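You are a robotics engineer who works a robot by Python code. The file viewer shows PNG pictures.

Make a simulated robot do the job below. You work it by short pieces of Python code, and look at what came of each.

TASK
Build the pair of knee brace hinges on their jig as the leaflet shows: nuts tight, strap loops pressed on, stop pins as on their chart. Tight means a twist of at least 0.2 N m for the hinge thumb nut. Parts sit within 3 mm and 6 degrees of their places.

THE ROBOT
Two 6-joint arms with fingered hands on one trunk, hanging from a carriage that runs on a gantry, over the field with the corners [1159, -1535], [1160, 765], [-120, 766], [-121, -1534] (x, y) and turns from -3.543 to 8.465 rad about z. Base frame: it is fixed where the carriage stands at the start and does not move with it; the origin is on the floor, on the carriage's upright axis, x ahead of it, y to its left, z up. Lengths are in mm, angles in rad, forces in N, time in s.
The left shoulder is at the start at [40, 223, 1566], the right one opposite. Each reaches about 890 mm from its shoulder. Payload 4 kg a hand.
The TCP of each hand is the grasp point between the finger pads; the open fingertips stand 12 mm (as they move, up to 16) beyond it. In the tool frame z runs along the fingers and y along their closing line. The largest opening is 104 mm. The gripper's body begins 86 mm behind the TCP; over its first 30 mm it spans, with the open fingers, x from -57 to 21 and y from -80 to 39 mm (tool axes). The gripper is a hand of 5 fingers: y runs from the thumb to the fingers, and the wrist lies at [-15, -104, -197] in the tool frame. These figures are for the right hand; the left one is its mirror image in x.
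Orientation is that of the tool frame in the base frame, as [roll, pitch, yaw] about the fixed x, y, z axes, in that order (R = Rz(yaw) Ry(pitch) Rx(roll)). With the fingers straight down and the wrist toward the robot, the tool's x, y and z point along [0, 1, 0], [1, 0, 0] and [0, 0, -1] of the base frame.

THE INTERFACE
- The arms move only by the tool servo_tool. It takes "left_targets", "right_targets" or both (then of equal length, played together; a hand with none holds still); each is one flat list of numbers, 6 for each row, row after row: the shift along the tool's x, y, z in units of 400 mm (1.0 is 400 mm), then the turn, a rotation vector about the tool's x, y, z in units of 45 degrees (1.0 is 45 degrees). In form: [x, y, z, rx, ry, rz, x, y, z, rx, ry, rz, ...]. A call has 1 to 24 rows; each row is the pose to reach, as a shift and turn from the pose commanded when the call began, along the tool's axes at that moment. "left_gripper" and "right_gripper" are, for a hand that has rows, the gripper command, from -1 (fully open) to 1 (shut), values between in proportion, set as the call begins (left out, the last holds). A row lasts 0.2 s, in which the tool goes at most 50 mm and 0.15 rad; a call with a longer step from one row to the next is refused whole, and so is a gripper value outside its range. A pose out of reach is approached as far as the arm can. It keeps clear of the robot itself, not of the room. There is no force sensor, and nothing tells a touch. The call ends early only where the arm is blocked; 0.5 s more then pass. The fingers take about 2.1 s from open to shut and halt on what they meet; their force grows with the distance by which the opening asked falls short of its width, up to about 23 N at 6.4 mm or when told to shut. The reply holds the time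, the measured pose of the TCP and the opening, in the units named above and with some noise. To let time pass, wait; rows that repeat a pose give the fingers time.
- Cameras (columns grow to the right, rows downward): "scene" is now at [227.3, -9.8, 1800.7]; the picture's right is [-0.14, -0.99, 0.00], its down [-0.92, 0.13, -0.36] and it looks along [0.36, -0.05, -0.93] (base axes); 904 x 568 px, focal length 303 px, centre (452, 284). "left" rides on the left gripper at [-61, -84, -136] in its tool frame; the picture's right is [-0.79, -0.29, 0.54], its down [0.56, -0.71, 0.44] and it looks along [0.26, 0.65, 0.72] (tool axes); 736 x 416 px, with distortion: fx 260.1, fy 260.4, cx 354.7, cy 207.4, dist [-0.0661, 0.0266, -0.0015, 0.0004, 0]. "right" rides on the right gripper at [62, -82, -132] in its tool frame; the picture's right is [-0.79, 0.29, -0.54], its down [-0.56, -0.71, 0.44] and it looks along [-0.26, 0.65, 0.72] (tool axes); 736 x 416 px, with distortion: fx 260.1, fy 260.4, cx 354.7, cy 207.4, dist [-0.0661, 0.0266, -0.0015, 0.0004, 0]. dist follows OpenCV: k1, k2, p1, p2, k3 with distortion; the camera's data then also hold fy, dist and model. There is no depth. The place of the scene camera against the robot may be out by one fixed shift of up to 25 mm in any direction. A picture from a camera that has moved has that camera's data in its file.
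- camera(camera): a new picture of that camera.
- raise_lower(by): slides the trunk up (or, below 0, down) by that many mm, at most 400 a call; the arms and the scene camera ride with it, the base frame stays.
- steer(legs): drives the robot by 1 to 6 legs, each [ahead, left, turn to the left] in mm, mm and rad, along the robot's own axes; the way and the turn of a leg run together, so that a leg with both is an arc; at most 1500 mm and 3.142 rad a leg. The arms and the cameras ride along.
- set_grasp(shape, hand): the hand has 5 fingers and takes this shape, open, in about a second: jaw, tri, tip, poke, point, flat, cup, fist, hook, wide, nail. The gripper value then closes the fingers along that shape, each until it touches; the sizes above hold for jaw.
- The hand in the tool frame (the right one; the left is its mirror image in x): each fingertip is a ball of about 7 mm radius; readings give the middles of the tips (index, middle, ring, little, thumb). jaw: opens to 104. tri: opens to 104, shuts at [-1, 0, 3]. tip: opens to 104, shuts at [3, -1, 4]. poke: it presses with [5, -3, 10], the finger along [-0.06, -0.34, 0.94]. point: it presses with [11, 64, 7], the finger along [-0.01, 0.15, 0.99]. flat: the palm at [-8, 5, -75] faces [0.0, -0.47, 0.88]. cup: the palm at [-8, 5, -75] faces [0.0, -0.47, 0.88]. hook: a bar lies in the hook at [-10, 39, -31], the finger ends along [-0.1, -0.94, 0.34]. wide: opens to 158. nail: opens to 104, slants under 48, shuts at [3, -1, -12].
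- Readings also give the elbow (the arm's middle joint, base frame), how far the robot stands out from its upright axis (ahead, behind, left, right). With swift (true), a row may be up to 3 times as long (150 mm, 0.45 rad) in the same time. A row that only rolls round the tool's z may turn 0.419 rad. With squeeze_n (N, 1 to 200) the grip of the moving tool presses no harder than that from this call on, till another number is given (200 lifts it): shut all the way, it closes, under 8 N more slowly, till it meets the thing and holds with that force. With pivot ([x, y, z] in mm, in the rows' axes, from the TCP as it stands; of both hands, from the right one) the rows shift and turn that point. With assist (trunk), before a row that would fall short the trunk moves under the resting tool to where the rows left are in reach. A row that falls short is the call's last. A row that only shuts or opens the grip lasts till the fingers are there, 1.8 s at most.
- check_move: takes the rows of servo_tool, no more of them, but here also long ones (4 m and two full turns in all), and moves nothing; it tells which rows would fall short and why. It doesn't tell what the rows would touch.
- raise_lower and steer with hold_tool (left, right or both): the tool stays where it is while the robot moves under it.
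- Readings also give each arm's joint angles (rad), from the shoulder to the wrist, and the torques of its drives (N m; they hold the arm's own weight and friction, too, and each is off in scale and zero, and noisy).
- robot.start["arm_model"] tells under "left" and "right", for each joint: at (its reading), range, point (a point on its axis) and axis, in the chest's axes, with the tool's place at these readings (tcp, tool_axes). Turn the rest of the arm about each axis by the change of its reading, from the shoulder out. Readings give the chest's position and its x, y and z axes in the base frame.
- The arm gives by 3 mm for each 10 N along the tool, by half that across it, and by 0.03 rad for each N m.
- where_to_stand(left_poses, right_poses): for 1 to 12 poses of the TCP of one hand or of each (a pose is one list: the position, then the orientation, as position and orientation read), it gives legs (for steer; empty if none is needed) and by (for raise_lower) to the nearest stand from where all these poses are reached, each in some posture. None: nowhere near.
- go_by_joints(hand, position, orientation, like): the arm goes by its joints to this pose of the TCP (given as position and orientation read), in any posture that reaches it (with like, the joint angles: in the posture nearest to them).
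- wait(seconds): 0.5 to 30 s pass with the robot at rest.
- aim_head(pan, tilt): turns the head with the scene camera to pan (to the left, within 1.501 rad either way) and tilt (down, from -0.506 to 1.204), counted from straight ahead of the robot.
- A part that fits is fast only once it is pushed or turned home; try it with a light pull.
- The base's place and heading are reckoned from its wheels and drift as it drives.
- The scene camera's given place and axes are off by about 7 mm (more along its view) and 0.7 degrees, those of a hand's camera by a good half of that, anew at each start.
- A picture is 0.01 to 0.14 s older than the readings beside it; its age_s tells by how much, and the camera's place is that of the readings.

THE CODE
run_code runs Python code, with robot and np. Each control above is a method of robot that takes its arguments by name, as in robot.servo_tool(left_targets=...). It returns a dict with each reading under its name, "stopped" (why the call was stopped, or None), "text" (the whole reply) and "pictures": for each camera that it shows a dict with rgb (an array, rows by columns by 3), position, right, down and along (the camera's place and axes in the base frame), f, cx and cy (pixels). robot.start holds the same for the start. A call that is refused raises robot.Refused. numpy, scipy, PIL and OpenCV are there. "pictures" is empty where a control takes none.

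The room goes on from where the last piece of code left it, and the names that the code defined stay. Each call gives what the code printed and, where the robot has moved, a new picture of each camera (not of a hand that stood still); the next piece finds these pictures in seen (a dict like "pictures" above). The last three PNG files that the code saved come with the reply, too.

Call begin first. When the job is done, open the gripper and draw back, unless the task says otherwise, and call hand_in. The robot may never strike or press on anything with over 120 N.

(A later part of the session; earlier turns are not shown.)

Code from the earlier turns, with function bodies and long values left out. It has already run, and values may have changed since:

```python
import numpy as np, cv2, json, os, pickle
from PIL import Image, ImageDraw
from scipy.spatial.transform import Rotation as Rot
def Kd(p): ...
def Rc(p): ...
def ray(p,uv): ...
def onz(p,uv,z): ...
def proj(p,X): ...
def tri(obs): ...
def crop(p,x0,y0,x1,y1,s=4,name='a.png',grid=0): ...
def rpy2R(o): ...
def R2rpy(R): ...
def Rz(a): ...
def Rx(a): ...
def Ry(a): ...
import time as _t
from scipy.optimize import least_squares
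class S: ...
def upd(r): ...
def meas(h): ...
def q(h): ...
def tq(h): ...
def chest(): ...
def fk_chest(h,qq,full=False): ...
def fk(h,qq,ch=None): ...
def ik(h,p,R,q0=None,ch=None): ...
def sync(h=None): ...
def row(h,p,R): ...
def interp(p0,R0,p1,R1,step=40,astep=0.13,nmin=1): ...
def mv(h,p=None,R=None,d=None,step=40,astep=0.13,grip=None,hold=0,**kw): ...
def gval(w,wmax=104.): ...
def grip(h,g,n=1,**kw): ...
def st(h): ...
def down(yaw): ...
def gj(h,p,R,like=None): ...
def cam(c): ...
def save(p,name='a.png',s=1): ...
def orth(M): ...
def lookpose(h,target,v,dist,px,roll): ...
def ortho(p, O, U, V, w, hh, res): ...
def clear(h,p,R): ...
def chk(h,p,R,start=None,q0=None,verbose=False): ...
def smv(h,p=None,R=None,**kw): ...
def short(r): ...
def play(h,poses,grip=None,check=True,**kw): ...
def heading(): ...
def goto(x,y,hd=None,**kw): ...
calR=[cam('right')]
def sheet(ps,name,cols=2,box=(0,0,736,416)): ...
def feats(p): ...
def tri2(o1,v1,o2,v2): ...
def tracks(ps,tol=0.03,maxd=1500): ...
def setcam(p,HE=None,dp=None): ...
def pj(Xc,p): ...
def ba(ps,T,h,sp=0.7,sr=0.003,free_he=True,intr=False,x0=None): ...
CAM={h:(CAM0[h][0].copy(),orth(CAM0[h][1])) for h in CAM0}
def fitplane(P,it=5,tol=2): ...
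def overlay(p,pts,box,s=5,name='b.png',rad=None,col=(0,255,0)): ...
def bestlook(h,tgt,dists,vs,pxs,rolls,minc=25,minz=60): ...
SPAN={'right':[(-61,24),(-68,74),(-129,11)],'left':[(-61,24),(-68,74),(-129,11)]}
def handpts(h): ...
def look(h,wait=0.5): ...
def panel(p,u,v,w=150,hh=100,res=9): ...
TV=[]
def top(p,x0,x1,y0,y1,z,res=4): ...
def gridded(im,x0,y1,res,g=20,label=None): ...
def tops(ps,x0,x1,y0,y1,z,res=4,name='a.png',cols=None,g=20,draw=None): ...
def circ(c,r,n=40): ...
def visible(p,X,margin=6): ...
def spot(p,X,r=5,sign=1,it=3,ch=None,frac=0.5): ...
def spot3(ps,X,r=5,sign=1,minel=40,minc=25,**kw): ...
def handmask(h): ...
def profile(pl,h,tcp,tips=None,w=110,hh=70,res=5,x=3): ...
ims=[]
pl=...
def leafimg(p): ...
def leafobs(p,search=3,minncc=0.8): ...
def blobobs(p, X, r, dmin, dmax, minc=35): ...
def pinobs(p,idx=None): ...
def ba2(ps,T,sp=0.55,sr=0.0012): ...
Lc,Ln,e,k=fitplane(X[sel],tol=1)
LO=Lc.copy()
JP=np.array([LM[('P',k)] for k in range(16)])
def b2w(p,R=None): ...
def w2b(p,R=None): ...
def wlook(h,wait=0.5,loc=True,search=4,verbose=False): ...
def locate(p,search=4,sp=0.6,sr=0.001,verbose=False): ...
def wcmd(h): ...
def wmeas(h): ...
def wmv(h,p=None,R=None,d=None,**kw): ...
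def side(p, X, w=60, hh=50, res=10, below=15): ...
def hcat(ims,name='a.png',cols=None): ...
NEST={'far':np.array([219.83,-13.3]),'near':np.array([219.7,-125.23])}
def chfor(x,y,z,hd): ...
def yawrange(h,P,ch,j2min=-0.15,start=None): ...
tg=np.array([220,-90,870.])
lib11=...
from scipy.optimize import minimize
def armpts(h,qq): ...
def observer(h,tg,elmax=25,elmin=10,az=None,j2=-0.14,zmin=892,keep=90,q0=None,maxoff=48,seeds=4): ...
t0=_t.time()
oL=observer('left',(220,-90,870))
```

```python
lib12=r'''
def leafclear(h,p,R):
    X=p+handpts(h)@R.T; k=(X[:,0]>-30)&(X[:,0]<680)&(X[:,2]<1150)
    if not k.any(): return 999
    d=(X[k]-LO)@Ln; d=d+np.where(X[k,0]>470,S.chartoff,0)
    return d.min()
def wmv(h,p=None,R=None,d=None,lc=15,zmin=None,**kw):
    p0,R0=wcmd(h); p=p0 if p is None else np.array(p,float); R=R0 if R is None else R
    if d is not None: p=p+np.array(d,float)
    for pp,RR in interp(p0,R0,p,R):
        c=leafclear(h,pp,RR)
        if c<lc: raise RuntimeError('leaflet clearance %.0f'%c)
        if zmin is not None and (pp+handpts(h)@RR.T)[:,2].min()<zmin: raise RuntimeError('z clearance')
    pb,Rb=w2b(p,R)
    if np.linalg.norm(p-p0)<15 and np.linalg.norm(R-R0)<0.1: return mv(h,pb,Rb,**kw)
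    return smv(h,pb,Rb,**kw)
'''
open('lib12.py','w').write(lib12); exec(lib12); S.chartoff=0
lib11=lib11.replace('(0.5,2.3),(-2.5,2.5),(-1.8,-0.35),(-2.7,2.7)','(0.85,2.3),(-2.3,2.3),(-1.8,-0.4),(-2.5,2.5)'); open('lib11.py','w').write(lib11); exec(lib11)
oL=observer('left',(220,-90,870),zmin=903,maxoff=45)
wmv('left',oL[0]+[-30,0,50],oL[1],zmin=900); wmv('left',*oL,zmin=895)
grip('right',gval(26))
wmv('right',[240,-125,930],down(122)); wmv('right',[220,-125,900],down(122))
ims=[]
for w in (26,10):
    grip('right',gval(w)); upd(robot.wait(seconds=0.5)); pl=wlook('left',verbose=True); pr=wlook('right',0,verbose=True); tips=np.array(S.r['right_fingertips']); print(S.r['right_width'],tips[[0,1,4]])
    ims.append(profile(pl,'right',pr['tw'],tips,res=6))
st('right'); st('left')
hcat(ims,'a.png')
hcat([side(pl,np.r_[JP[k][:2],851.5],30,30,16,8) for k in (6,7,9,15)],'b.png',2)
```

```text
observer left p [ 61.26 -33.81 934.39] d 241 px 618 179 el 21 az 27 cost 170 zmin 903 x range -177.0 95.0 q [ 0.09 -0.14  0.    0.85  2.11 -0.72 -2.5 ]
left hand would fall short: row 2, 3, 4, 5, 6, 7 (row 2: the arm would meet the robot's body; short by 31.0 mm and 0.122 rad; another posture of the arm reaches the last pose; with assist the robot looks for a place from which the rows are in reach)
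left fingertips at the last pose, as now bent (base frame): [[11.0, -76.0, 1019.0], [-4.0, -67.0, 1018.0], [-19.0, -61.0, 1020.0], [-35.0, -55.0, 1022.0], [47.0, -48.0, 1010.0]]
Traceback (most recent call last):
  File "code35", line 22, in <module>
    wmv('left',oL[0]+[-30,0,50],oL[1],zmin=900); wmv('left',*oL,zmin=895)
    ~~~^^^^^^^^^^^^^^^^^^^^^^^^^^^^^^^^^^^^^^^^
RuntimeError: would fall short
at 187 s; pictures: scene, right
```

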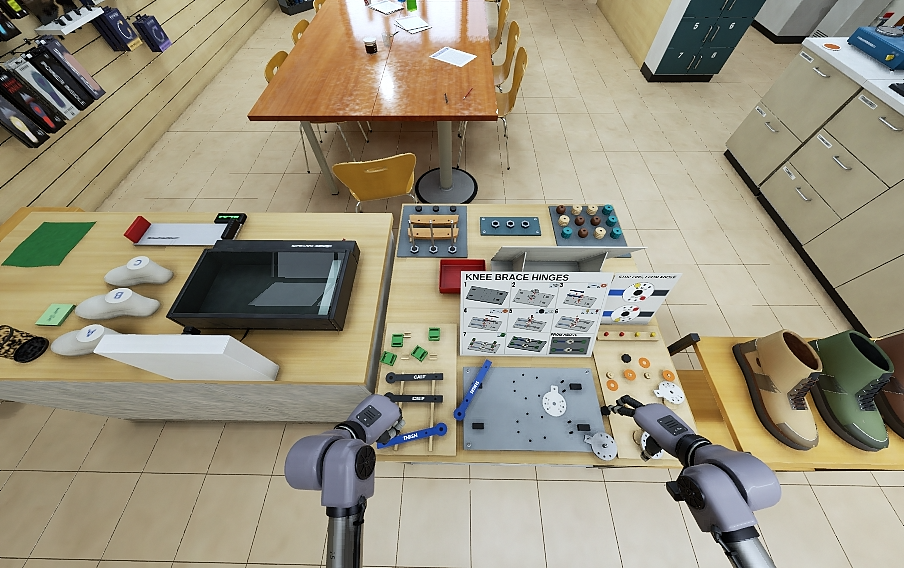

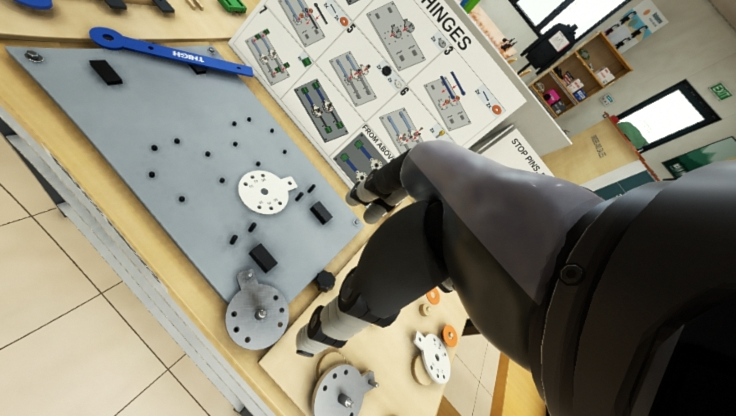

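```python
lib13=r'''
def jpath(h,pb,Rb,qg=None,q0=None,start=None):
    p0,R0=start or S.cmd[h]; qa,e0=ik(h,p0,R0,q0)
    qb,e=ik(h,pb,Rb,qa if qg is None else qg)
    if e>.5: raise RuntimeError('no ik %s %s'%(qb,e))
    fine=[fk(h,qa+(qb-qa)*s) for s in np.linspace(0,1,121)]; out=[]; last=fine[0]
    for i in range(1,121):
        nx=fine[min(i+1,120)]
        if i==120 or np.linalg.norm(nx[0]-last[0])>S.jstep or Rot.from_matrix(last[1].T@nx[1]).magnitude()>0.135: out.append(fine[i]); last=fine[i]
    out[-1]=(np.array(pb,float),Rb); return out,qb
def jmv(h,p,R,qg=None,zmin=885,lc=15,**kw):
    out,qb=jpath(h,*w2b(p,R),qg)
    for pb,Rb in out:
        pp,RR=b2w(pb,Rb)
        if leafclear(h,pp,RR)<lc: raise RuntimeError('leaflet clearance')
        z=(pp+handpts(h)@RR.T)[:,2].min()
        if z<zmin: raise RuntimeError('z clearance %.0f'%z)
    return play(h,out,**kw)
'''
open('lib13.py','w').write(lib13); exec(lib13); S.jstep=42
jmv('left',oL[0]+[-30,0,50],oL[1],qg=[0.09,-0.14,0,0.85,2.11,-0.72,-2.5],zmin=900); wmv('left',*oL,zmin=895)
grip('right',gval(26))
wmv('right',[240,-125,930],down(122)); wmv('right',[220,-125,900],down(122))
ims=[]
for w in (26,10):
    grip('right',gval(w)); upd(robot.wait(seconds=0.5)); pl=wlook('left',verbose=True); pr=wlook('right',0,verbose=True); tips=np.array(S.r['right_fingertips']); print(S.r['right_width'],tips[[0,1,4]])
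    ims.append(profile(pl,'right',pr['tw'],tips,res=6))
st('right'); st('left')
hcat(ims,'a.png')
hcat([side(pl,np.r_[JP[k][:2],851.5],30,30,16,8) for k in (6,7,9,15)],'b.png',2)
```

```text
loc left #61 n 100 pins 8 med 0.07 dp [-0.27  0.02 -0.48] [ 0.02 -0.06 -0.  ]
loc right #62 n 59 pins 3 med 0.08 dp [ 0.78  0.93 -0.56] [-0.12  0.11 -0.11]
26.0 [[  7.   20.    4. ]
 [ -9.3  20.2   3.5]
 [  0.2 -21.4   3.3]]
loc left #63 n 100 pins 8 med 0.07 dp [-0.29 -0.01 -0.52] [ 0.02 -0.06 -0.  ]
loc right #64 n 59 pins 3 med 0.08 dp [ 0.76  0.95 -0.63] [-0.13  0.11 -0.1 ]
11.0 [[  6.2  12.3   2.7]
 [-10.5  12.5   3.1]
 [ -0.2 -13.3   3.1]]
right t 198.2 p [ 221.8 -126.3  901. ] rpy [ 179.79    0.11 -148.17] err [ 1.8 -1.3  1. ] [ 0.24  0.01 -0.17] w 11.0 q [-0.19 -0.04  0.    1.53  0.41 -0.82 -0.77]
left t 198.2 p [ 62.3 -33.7 934.7] rpy [132.01  -1.49 143.35] err [1.04 0.11 0.31] [-0.07  0.23 -0.01] w 0.4 q [ 0.09 -0.14  0.    0.85  2.11 -0.72 -2.5 ]
at 198 s; pictures: scene, right, left, a.png, b.png
```

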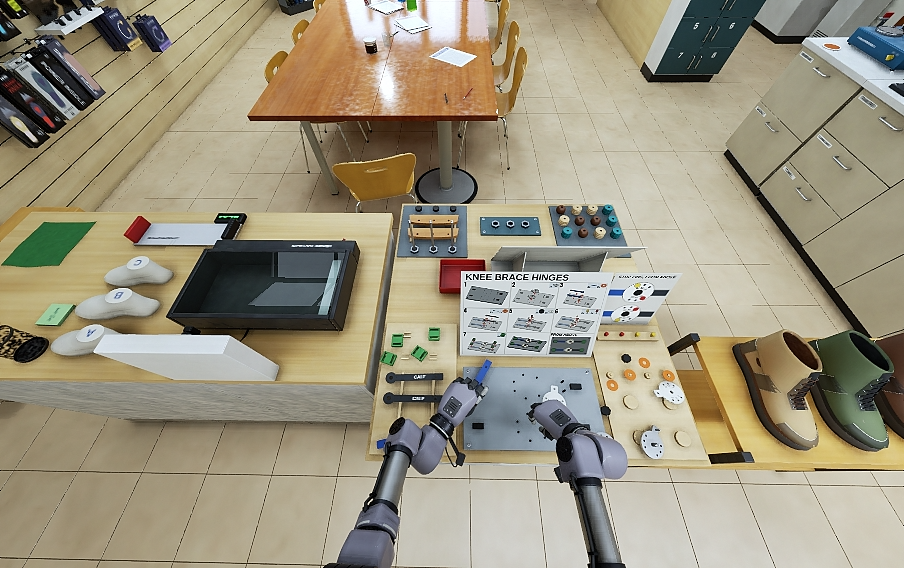

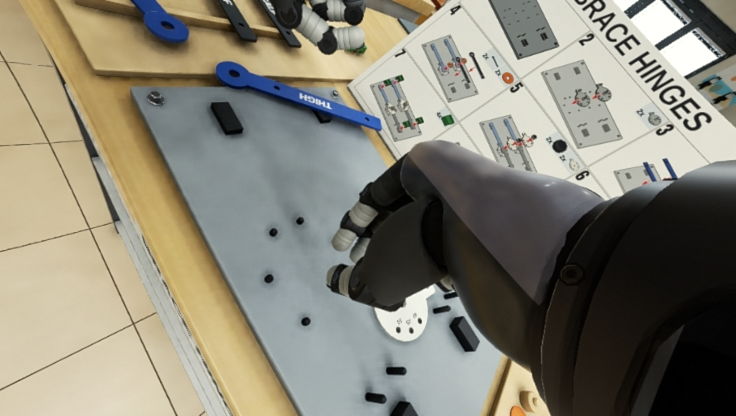

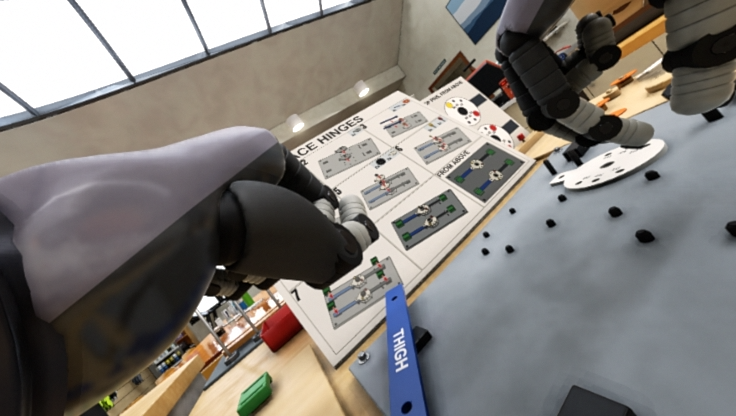

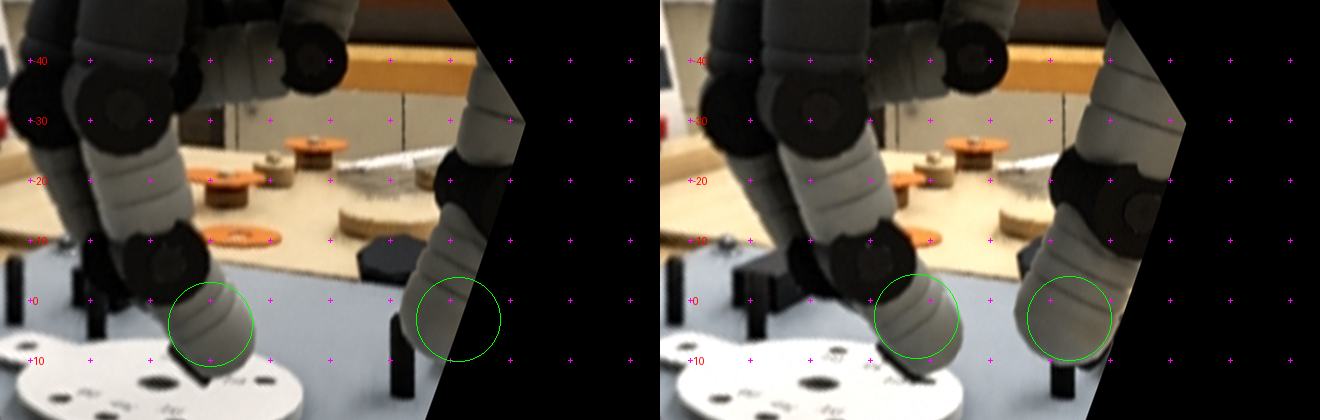

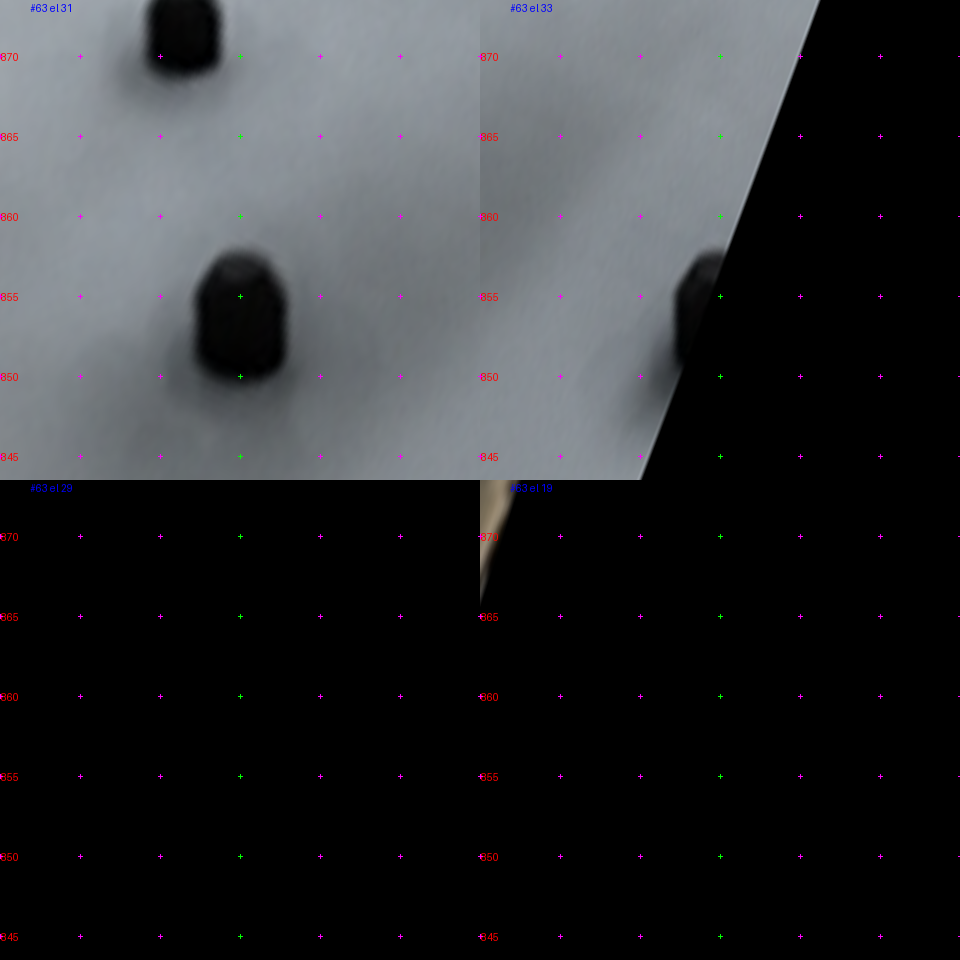

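```python
lib14=r'''
def arc(c,r,a0,a1,ds=2.,hole=False):
    n=max(int(abs(np.radians(a1-a0))*r/ds),10 if hole else 3); a=np.radians(a0+(a1-a0)*(np.arange(n)+.5)/n); N=np.c_[np.cos(a),np.sin(a)]
    return np.c_[np.array(c)+r*N,-N if hole else N,np.full(n,float(hole))]
def seg(a,b,ds=2.,m=1.5):
    a=np.array(a,float);b=np.array(b,float); L=np.linalg.norm(b-a); t=(b-a)/L; n=max(int((L-2*m)/ds),2); s=m+(L-2*m)*(np.arange(n)+.5)/n
    return np.c_[a+s[:,None]*t,np.tile([t[1],-t[0]],(n,1)),np.zeros(n)]
HOLES={a:26*np.array([np.cos(np.radians(a)),np.sin(np.radians(a))]) for a in(45,80,115,-45,-80,-115)}
def platemodel(cover):
    E=[arc((0,0),34,-160,160),seg((-33,10),(-52,10)),seg((-52,10),(-52,-10)),seg((-52,-10),(-33,-10))]+[arc(c,2.5,0,360,hole=True) for c in HOLES.values()]
    if cover: E+=[arc((0,0),5,0,360,hole=True),arc((-43,0),2.75,0,360,hole=True)]
    return dict(E=np.vstack(E),t=4. if cover else 6.)
MOD={'cover':platemodel(True),'base':platemodel(False),'washer':dict(E=np.vstack([arc((0,0),16,0,360),arc((0,0),5,0,360,hole=True)]),t=2.)}
def capsules(h,tcp=None):
    t,R=tcp or wmeas(h); T=np.array(S.r[h+'_fingertips']); C=[]; s=1 if h=='right' else -1
    nail=S.r[h+'_shape']=='nail' and T[0][2]<-5
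    for k in range(4):
        if T[k][2]>-30:
            m=T[k]+([0,16,-5] if nail else [0,9,-13]); C+=[(T[k],m,9.5),(m,np.array([T[k][0],max(m[1]+12,38),-45]),10)]
    m=T[4]+([0,-22,-5] if nail else [0,-9,-18]); C+=[(T[4],m,10.5),(m,np.array([0,min(m[1]-3,-38),-50]),12),(np.array([0,min(m[1]-3,-38),-50]),np.array([0,-35,-95]),18)]
    C+=[(np.array([s*-25,15,-50]),np.array([s*-45,10,-55]),24),(np.array([s*5,25,-70]),np.array([s*-40,20,-75]),22)]
    return [(t+R@a,t+R@b,r) for a,b,r in C]
def occl(o,X,caps):
    out=np.zeros(len(X),bool); d=X-o; L=np.linalg.norm(d,axis=1); d=d/L[:,None]
    for a,b,r in caps:
        for s in np.linspace(0,1,max(2,int(np.linalg.norm(b-a)/4)+1)):
            c=a+(b-a)*s-o; t=np.clip(d@c,0,L); out|=np.linalg.norm(d*t[:,None]-c,axis=1)<r
    return out
def edges(p,M,P,R,sr=2.5,caps=(),ming=7):
    E=M['E']; o=p['position']; ez=E[:,5] if E.shape[1]>5 else np.zeros(len(E))
    Xl=np.c_[E[:,:2],ez]; N=np.c_[E[:,2:4],np.zeros(len(E))]@R.T; X=P+Xl@R.T; hole=E[:,4]>0
    front=((o-X)*N).sum(1)>0
    u0=proj(p,X); tn=proj(p,X+np.cross(R[:,2],N)*.3)-u0; tn/=np.linalg.norm(tn,axis=1)[:,None]+1e-9; nn=np.c_[tn[:,1],-tn[:,0]]
    wall=np.abs(((proj(p,X-R[:,2]*M['t'])-u0)*nn).sum(1))
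    use=~front|hole|(wall<0.5)|(wall>M.get('wmin',2.2)); bot=front&~hole&(wall>M.get('wmin',2.2))&M.get('bottom',True)
    srr=np.where(front&~hole&(wall>2.2),np.minimum(sr,wall*.6),sr)
    Xl=np.vstack([Xl[use],Xl[bot]-[0,0,M['t']]]); nn=np.vstack([nn[use],nn[bot]]); srr=np.r_[srr[use],srr[bot]]; wt=np.r_[np.where(hole[use],.7,1.),np.full(bot.sum(),.6)]
    X=P+Xl@R.T; u0=proj(p,X); H,W=p['rgb'].shape[:2]
    k=(u0[:,0]>5)&(u0[:,0]<W-6)&(u0[:,1]>5)&(u0[:,1]<H-6)
    if p['cam']!='scene':
        m=np.ones((416,736),np.uint8); poly=[(400,150),(736,130),(736,416),(530,416),(440,290)] if p['cam']=='right' else [(0,160),(250,115),(300,135),(388,200),(388,260),(330,300),(200,320),(100,416),(0,416)]
        if p['cam']=='left' and S.r['left_shape']!='fist': poly=[(0,160),(250,115),(280,135),(220,290),(100,416),(0,416)]
        cv2.fillPoly(m,[np.array(poly)],0); k&=m[np.clip(u0[:,1],0,415).astype(int),np.clip(u0[:,0],0,735).astype(int)]>0
    cp=list(caps)+list(p.get('caps',[]))
    if len(cp): k&=~occl(o,X,cp)
    Xl,nn,u0,srr,wt=Xl[k],nn[k],u0[k],srr[k],wt[k]
    if len(Xl)==0: return Xl,nn,u0,wt
    s=np.arange(-sr-1,sr+1.01,.25); U=(u0[:,None]+s[None,:,None]*nn[:,None]).astype(np.float32); tt=np.c_[-nn[:,1],nn[:,0]][:,None].astype(np.float32)
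    im=p['rgb'].astype(np.float32); V=sum(cv2.remap(im,(U+a*tt)[...,0].astype(np.float32),(U+a*tt)[...,1].astype(np.float32),cv2.INTER_CUBIC) for a in(-.5,0,.5))/3
    G=np.linalg.norm(V[:,4:]-V[:,:-4],axis=2)/1.732; sg=s[2:-2]
    pk=np.zeros_like(G,bool); pk[:,1:-1]=(G[:,1:-1]>=G[:,:-2])&(G[:,1:-1]>G[:,2:])
    sc=G*pk*np.exp(-.5*(sg[None]/(srr[:,None]*.9))**2)*(np.abs(sg)[None]<=srr[:,None]+.2); j=np.clip(sc.argmax(1),1,len(sg)-2); i=np.arange(len(G))
    a,b,c=G[i,j-1],G[i,j],G[i,j+1]; d=sg[j]+.25*np.clip((a-c)/(2*(a-2*b+c)-1e-9),-1,1); k=(sc.max(1)>0)&(b>ming)
    return Xl[k],nn[k],(u0+d[:,None]*nn)[k],(wt*np.clip(b/25,.3,1))[k]
def fitpose(ps,M,P,R,sp=(5,5,5),sa=(10,10,10),caps=(),srs=(4,3,2,1.5,1.5),verbose=True):
    P0=np.array(P,float); R0=R; x=np.zeros(6); pr=np.r_[sp,sa].astype(float)
    get=lambda x:(P0+x[:3],Rot.from_rotvec(np.radians(x[3:])).as_matrix()@R0)
    for sr in srs:
        ob=[edges(p,M,*get(x),sr,caps) for p in ps]
        def f(x,raw=False):
            P,R=get(x); r=np.concatenate([((proj(p,P+Xl@R.T)-u)*nn).sum(1)*(1 if raw else w) if len(Xl) else np.zeros(0) for p,(Xl,nn,u,w) in zip(ps,ob)])
            if raw: return r
            r=r/.35; c=max(1.,sr*.7); return np.r_[np.sign(r)*c*np.sqrt(np.log1p(r*r/c/c)),x/pr]
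        s=least_squares(f,x,x_scale=np.minimum(pr,1)); x=s.x
    P,R=get(x); sd=np.sqrt(np.diag(np.linalg.inv(s.jac.T@s.jac))); r=f(x,True)
    if verbose: print('fit P',P,'tilt/yaw',np.degrees(R2rpy(R)),'sd',sd,'n',[len(o[0]) for o in ob],'med %.2f'%np.median(np.abs(r)))
    return P,R
def view(p,X,size=90,res=7,marks=(),up=(0,0,1.),models=(),hh=None):
    # square to the line of sight, with overlays
    X=np.array(X,float); o=p['position']; v=X-o; d=np.linalg.norm(v); v/=d; hh=hh or size
    if abs(v[2])>0.8 and tuple(up)==(0,0,1.): up=(0,1.,0)
    a=np.cross(v,up); a/=np.linalg.norm(a); b=np.cross(v,a)
    c=Image.fromarray(ortho(p,X-a*size/2-b*hh/2,a,b,size,hh,res)); D=ImageDraw.Draw(c)
    def to(Q):
        Q=np.array(Q,float).reshape(-1,3)-o; Q=Q*(d/(Q@v))[:,None]; return np.c_[(Q@a+size/2)*res,(Q@b+hh/2)*res]
    for L in marks:
        col=(255,0,255)
        if isinstance(L,tuple) and len(L)==2: L,col=L
        u=to(L)
        if len(u)==1: D.line([(u[0,0]-4,u[0,1]),(u[0,0]+4,u[0,1])],fill=col); D.line([(u[0,0],u[0,1]-4),(u[0,0],u[0,1]+4)],fill=col)
        else: D.line([tuple(x) for x in u],fill=col)
    for m in models:
        M,P,R=m[:3]; col=m[3] if len(m)>3 else (0,255,0); E=M['E']; ez=E[:,5] if E.shape[1]>5 else 0*E[:,0]
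        for x,y in to(P+np.c_[E[:,:2],ez]@R.T): D.ellipse([x-1,y-1,x+1,y+1],fill=col)
    D.text((2,2),'%s #%d'%(p['cam'],p['id']),fill=(255,0,0))
    return np.array(c)
'''
open('lib14.py','w').write(lib14); exec(lib14)
C1=fitpose([TV[3],TV[5],TV[4]],MOD['cover'],[286.8,-62.5,855.7],Rz(-100))
for p in [TV[3],TV[5],TV[4],pl]: fitpose([p],MOD['cover'],[286.8,-62.5,855.7],Rz(-100))
PA=fitpose([TV[2],calR[4],calR[5]],MOD['base'],[403.5,-170.5,857.7],Rz(-22.3))
hcat([view(TV[3],C1[0],110,models=[(MOD['cover'],*C1)]),view(TV[2],PA[0],110,models=[(MOD['base'],*PA)])])
```

```text
fit P [286.73 -62.4  855.9 ] tilt/yaw [   0.2     0.08 -100.03] sd [0.03 0.03 0.07 0.17 0.19 0.07] n [195, 195, 168] med 0.11
fit P [286.71 -62.39 855.55] tilt/yaw [  -0.25    0.4  -100.02] sd [0.05 0.04 0.28 0.39 0.45 0.12] n [195] med 0.12
fit P [286.65 -62.36 856.35] tilt/yaw [   0.03   -0.12 -100.12] sd [0.06 0.05 0.31 0.4  0.51 0.13] n [195] med 0.08
fit P [286.69 -62.56 856.19] tilt/yaw [ -0.39  -0.11 -99.9 ] sd [0.09 0.21 0.43 0.31 0.39 0.14] n [168] med 0.08
fit P [286.55 -62.4  855.44] tilt/yaw [  0.19   0.18 -99.92] sd [0.44 0.2  0.17 0.08 0.09 0.25] n [238] med 0.13
fit P [ 403.55 -170.46  857.46] tilt/yaw [  0.25  -0.9  -22.22] sd [0.03 0.03 0.14 0.4  0.32 0.08] n [146, 178, 170] med 0.16
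at 198 s; pictures: a.png
```

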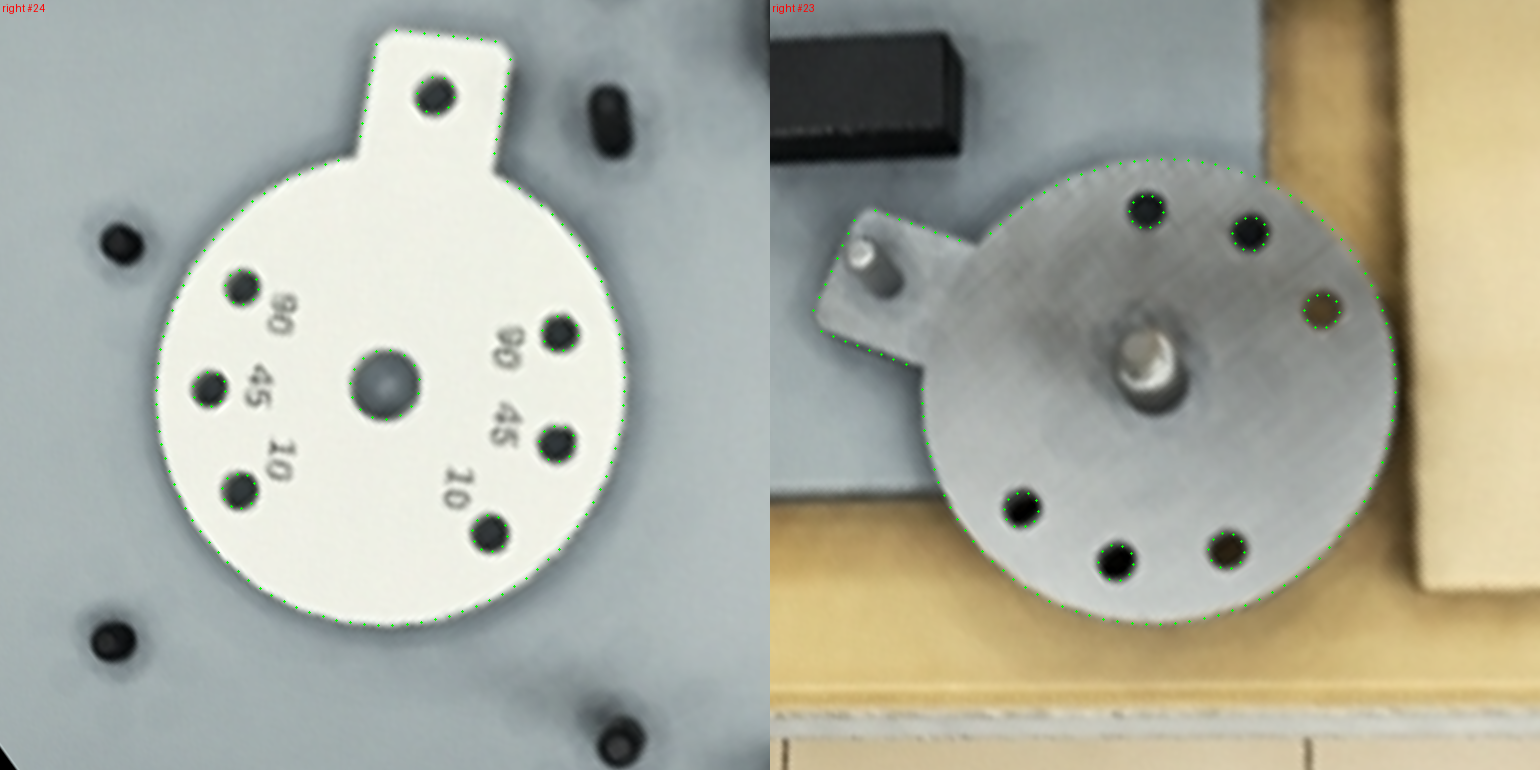

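```python
lib15=r'''
def L(h,wait=0.5,verbose=False,**kw):
    p=wlook(h,wait,verbose=verbose,**kw)
    p['caps']=capsules('right',p['tw'] if h=='right' else tpose('right'))+(capsules('left',p['tw'] if h=='left' else tpose('left')) if S.r['left_shape']!='fist' else [])
    if S.r['right_shape']=='fist': p['caps']=capsules('left',p['tw'] if h=='left' else tpose('left')) if S.r['left_shape']!='fist' else []
    S.off[h]=(p['tw'][0]-p['cmdw'][0],p['tw'][1]@p['cmdw'][1].T); S.last[h]=p
    return p
def tpose(h):
    p,R=wcmd(h); return p+S.off[h][0],S.off[h][1]@R
def tmv(h,p=None,R=None,d=None,**kw):
    p0,R0=tpose(h); p=p0 if p is None else np.array(p,float); R=R0 if R is None else R
    if d is not None: p=p+np.array(d,float)
    return wmv(h,p-S.off[h][0],S.off[h][1].T@R,**kw)
def tips(h): return np.array(S.r[h+'_fingertips'])
def hs(h):
    p,R=wmeas(h); pc,Rc_=wcmd(h)
    print(h,'t',S.r['time'],'meas-cmd',p-pc,np.degrees(Rot.from_matrix(R@Rc_.T).as_rotvec()),'w',S.r[h+'_width'],'tq',tq(h)[[0,1,3,4,5,6]],'tips',tips(h)[[0,1,4]].tolist())
def inv(T): return -T[1].T@T[0],T[1].T
def mul(A,B): return A[0]+A[1]@B[0],A[1]@B[1]
'''
open('lib15.py','w').write(lib15); exec(lib15)
S.off={h:(np.zeros(3),np.eye(3)) for h in('left','right')}; S.last={}
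JZ=851.6
grip('right',gval(28)); wmv('right',d=[0,0,30])
R=down(100); G=PA[0]-R@np.array([-1.5,1.3,0]); G[2]=873
wmv('right',G+[0,0,55],R); p1=L('right',verbose=True)
tmv('right',G+[0,0,22],R); p2=L('right',verbose=True); print(p2['tw'][0]-G, S.off['right'][0])
fitpose([p1,p2],MOD['base'],*PA)
hs('right')
hcat([view(p2,PA[0]+[0,0,20],110,models=[(MOD['base'],*PA)],marks=[np.array([G,G+[0,0,22]])])])
```

```text
loc right #65 n 67 pins 14 med 0.08 dp [-1.07 -0.29 -1.37] [-0.07 -0.05  0.39]
loc right #66 n 57 pins 14 med 0.07 dp [ 0.25 -0.28 -0.04] [ 0.02  0.01 -0.04]
[ 0.75  0.23 22.76] [1.28 3.04 0.69]
fit P [ 403.53 -170.38  857.3 ] tilt/yaw [  0.2   -0.16 -22.21] sd [0.07 0.13 0.31 0.27 0.27 0.14] n [132, 131] med 0.16
right t 202.8 meas-cmd [1.03 3.32 0.73] [ 0.11 -0.02 -0.07] w 29.0 tq [ 2.    6.55  6.66 -0.6   0.53  0.  ] tips [[6.7, 21.0, 4.4], [-10.6, 20.3, 3.9], [0.2, -21.2, 3.6]]
at 203 s; pictures: scene, right, a.png
```

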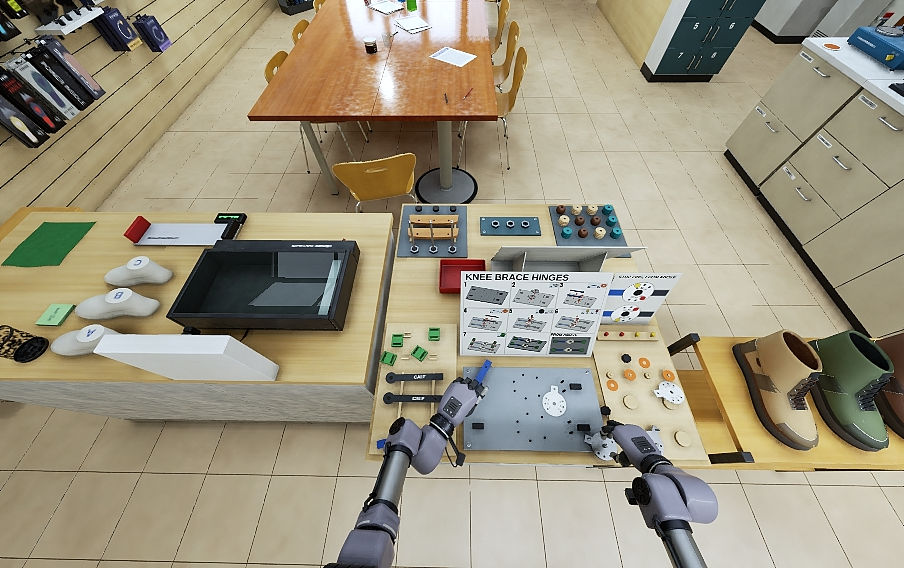

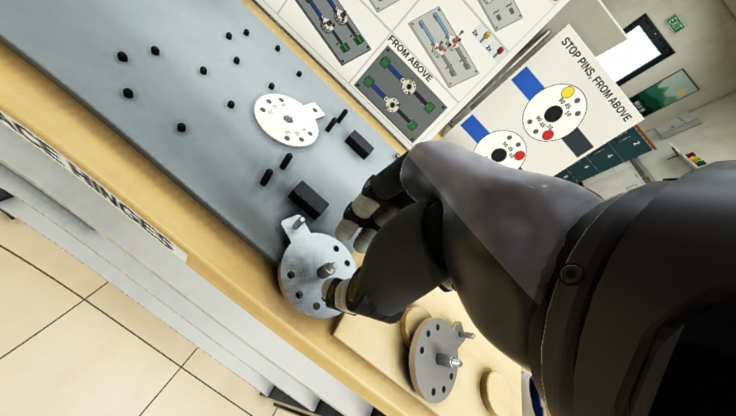

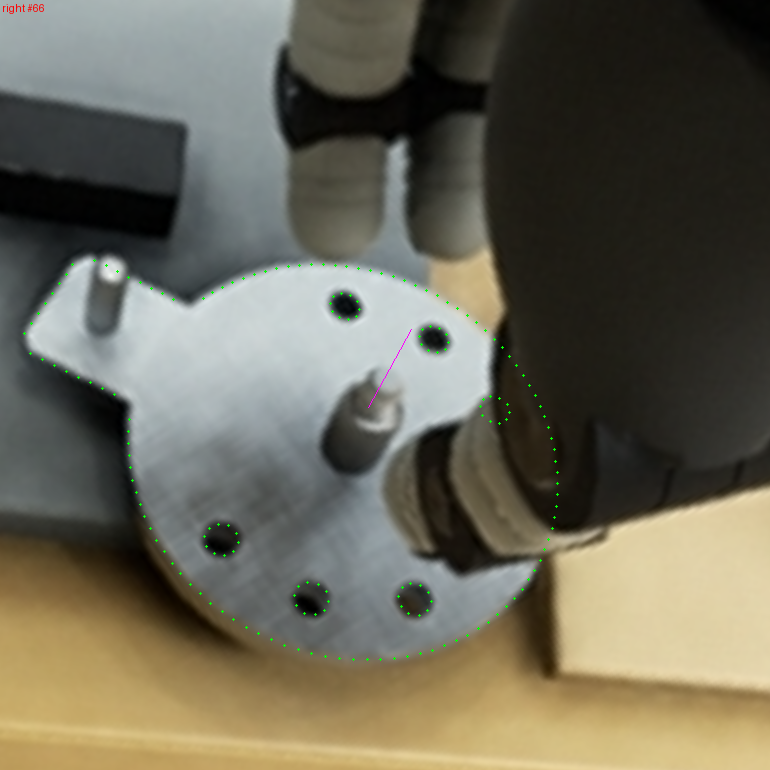

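```python
tmv('right',G+[0,0,4],R,step=8); p3=L('right',verbose=True); print(p3['tw'][0]-G)
tmv('right',G,R,step=4); p3=L('right',verbose=True); print(p3['tw'][0]-G); hs('right')
grip('right',1,squeeze_n=12); p4=L('right',0.7,verbose=True); hs('right'); print(p4['tw'][0]-G)
F=fitpose([p4],MOD['base'],*PA,sp=(3,3,1),sa=(3,3,5))
hcat([view(p3,PA[0]+[0,0,10],100,models=[(MOD['base'],*PA)]),view(p4,PA[0]+[0,0,10],100,models=[(MOD['base'],*F)])])
```

```text
loc right #67 n 52 pins 14 med 0.07 dp [-0.95 -0.2   0.67] [ 0.03  0.   -0.04]
[-0.36 -2.29  4.47]
loc right #68 n 50 pins 13 med 0.08 dp [-0.5   0.06  0.5 ] [ 0.09 -0.08 -0.1 ]
[ 1.   -0.64 -0.  ]
right t 205.6 meas-cmd [2.42 0.06 0.66] [ 0.14  0.1  -0.03] w 29.0 tq [ 2.73  5.89  6.44 -0.51  0.55 -0.06] tips [[6.7, 21.0, 4.4], [-10.6, 20.3, 3.9], [0.2, -21.2, 3.6]]
loc right #69 n 50 pins 13 med 0.07 dp [-0.57  0.17  0.29] [ 0.02 -0.07 -0.1 ]
right t 208.0 meas-cmd [ 2.42 -0.04  0.66] [ 0.26  0.12 -0.03] w 3.3 tq [ 3.3   5.92  6.33 -0.52  0.5  -0.06] tips [[5.8, 10.2, 3.9], [-9.6, 5.1, 2.8], [0.2, -8.4, 1.8]]
[ 0.93 -0.62 -0.21]
fit P [ 403.17 -169.68  857.69] tilt/yaw [ -0.44  -0.59 -21.66] sd [0.09 0.29 0.56 0.41 0.49 0.24] n [112] med 0.16
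at 208 s; pictures: scene, right, a.png
```

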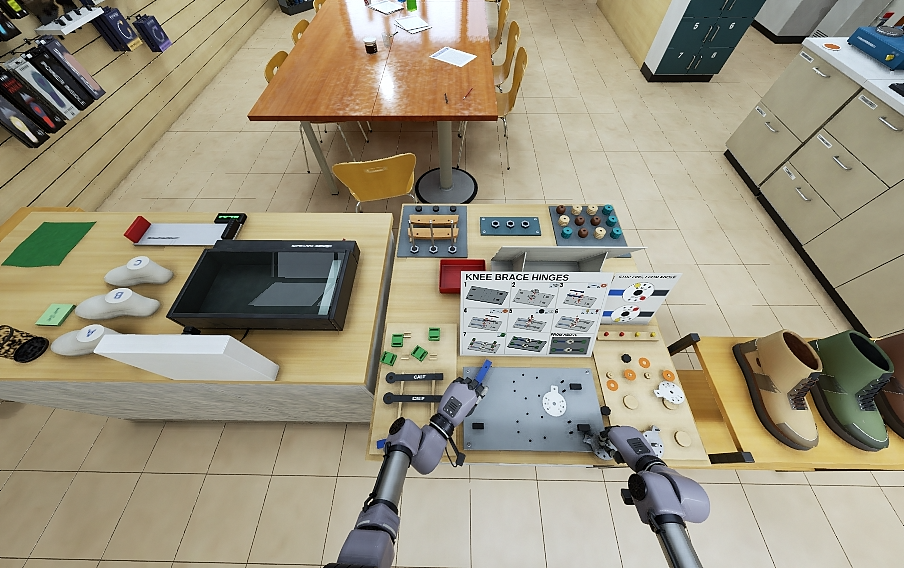

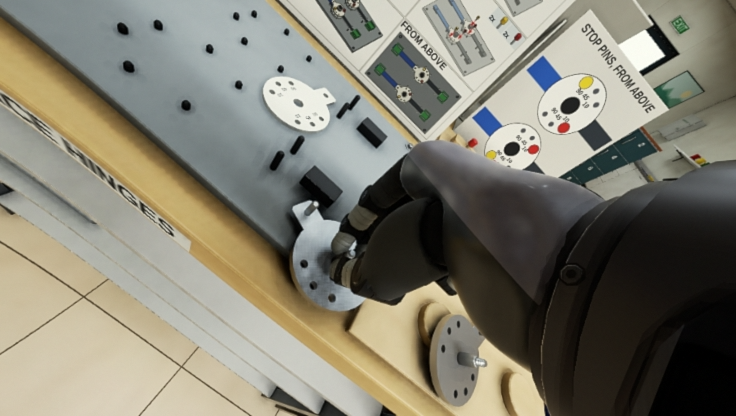

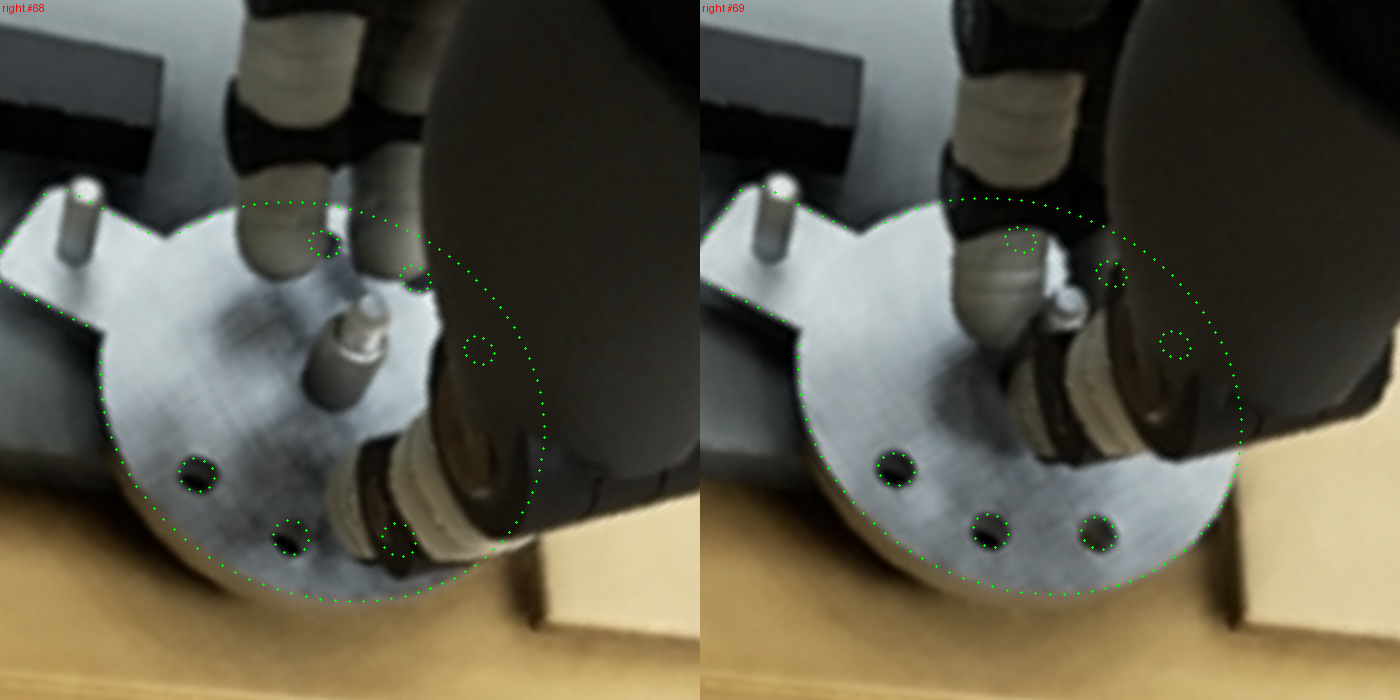

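```python
HELD=mul(inv(p4['tw']),F)
tmv('right',d=[0,0,12],step=4); tmv('right',d=[0,0,33],step=10)
p5=L('right',verbose=True); hs('right')
F=fitpose([p5],MOD['base'],*mul(p5['tw'],HELD),sp=(3,3,3),sa=(8,8,8),srs=(6,4,3,2,1.5,1.5))
H2=mul(inv(p5['tw']),F); print(HELD[0],H2[0])
hcat([view(p5,F[0]+[0,0,10],120,models=[(MOD['base'],*F)])])
```

```text
loc right #70 n 64 pins 14 med 0.07 dp [-0.69  1.01 -0.08] [ 0.04 -0.03 -0.08]
right t 210.8 meas-cmd [ 2.82 -0.74  1.46] [ 0.15  0.04 -0.03] w 2.1 tq [ 2.39  6.15  6.93 -0.57  0.62 -0.09] tips [[5.8, 10.2, 3.9], [-9.6, 5.1, 2.8], [0.3, -7.7, 2.1]]
fit P [ 403.91 -169.82  903.5 ] tilt/yaw [ -1.96  -4.3  -21.13] sd [0.1  0.31 0.64 0.36 0.49 0.23] n [125] med 0.16
[-0.47  2.88 15.11] [-0.87  2.55 14.72]
at 211 s; pictures: scene, right, a.png
```

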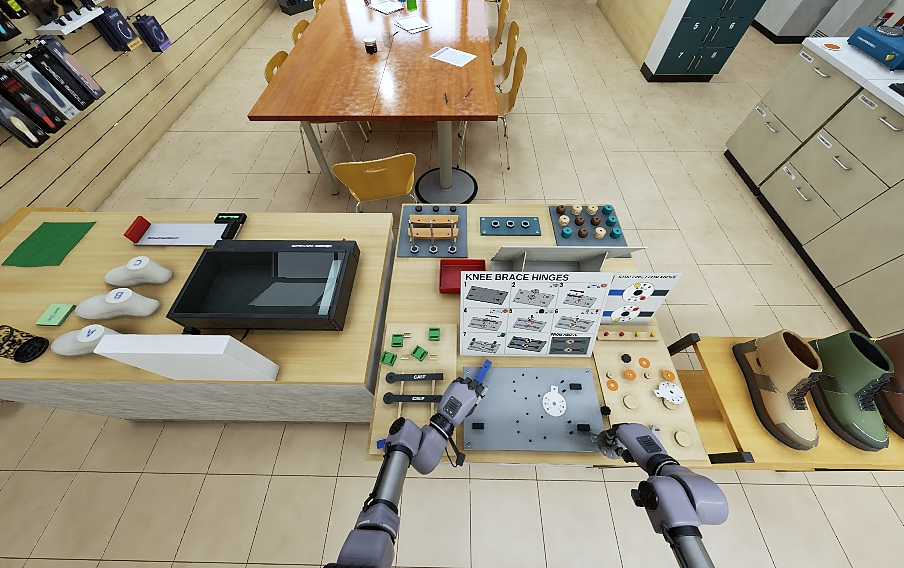

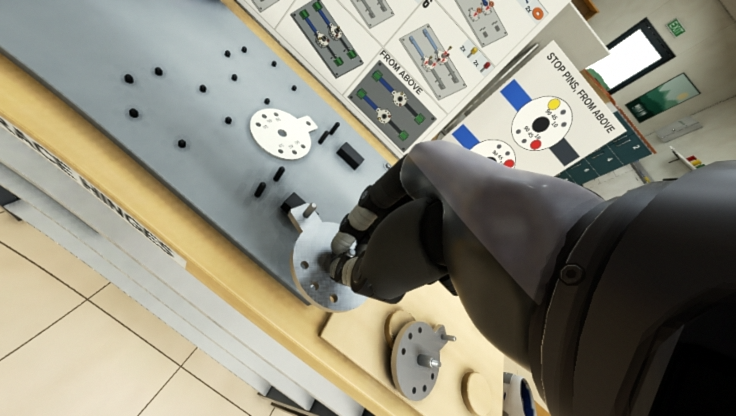

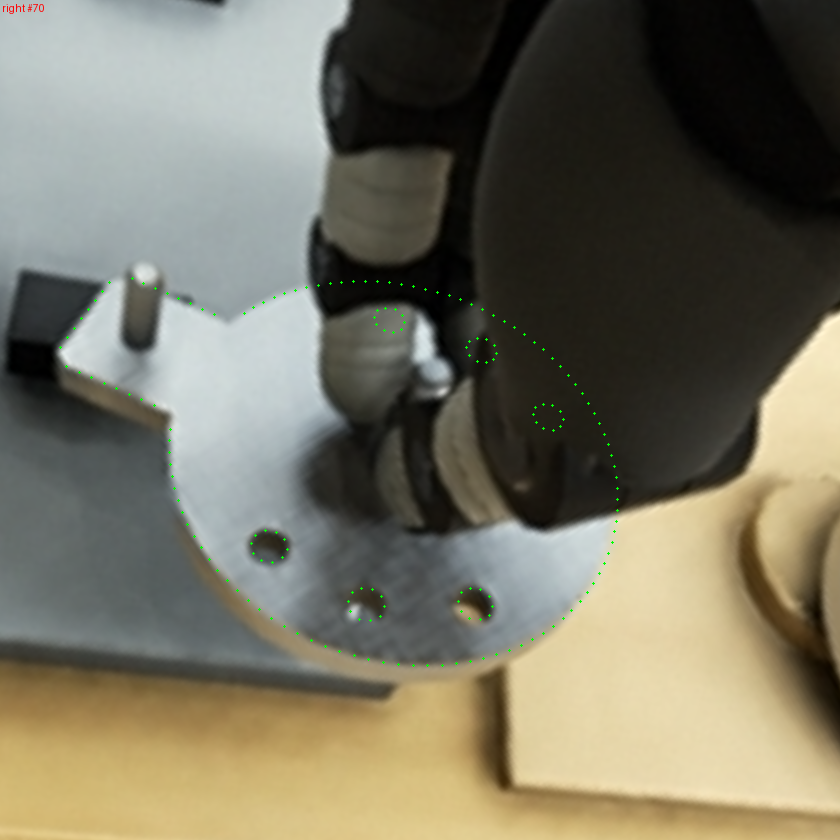

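```python
HELD=H2
def handfor(P,R=np.eye(3)): return mul((np.array(P,float),R),inv(HELD))
tgt=np.r_[NEST['far'],JZ+6]
p,R=handfor(tgt+[0,0,45]); print(p,np.degrees(R2rpy(R)))
tmv('right',p,R,step=25)
p,R=handfor(tgt+[0,0,14]); tmv('right',p,R,step=12)
pr=L('right',verbose=True); pl=L('left',0,verbose=True); hs('right')
F=fitpose([pr,pl],MOD['base'],*mul(pr['tw'],HELD),sp=(3,3,3),sa=(8,8,8),srs=(6,4,3,2,1.5,1.5))
H2=mul(inv(pr['tw']),F); print(HELD[0],H2[0])
hcat([view(pr,F[0]+[0,0,5],120,models=[(MOD['base'],*F)]),view(pl,F[0]+[0,0,5],120,models=[(MOD['base'],*F)])])
```

```text
[221.52 -16.43 917.14] [ 176.08   -2.67 -148.43]
loc right #71 n 53 pins 5 med 0.09 dp [-0.58 -0.99 -0.16] [-0.06 -0.09 -0.03]
loc left #72 n 67 pins 3 med 0.07 dp [-0.46 -0.16 -0.4 ] [ 0.04 -0.   -0.  ]
right t 215.4 meas-cmd [3.01 0.9  0.74] [-0.13  0.12 -0.06] w 2.0 tq [11.1   0.12  7.38 -0.2   0.33 -0.06] tips [[5.9, 9.2, 4.4], [-10.0, 5.3, 3.2], [0.3, -7.7, 2.1]]
fit P [220.07 -13.61 870.04] tilt/yaw [-0.2   1.59  1.98] sd [0.05 0.07 0.08 0.15 0.13 0.15] n [116, 168] med 0.22
[-0.87  2.55 14.72] [-0.94  2.66 15.47]
at 215 s; pictures: scene, right, a.png
```

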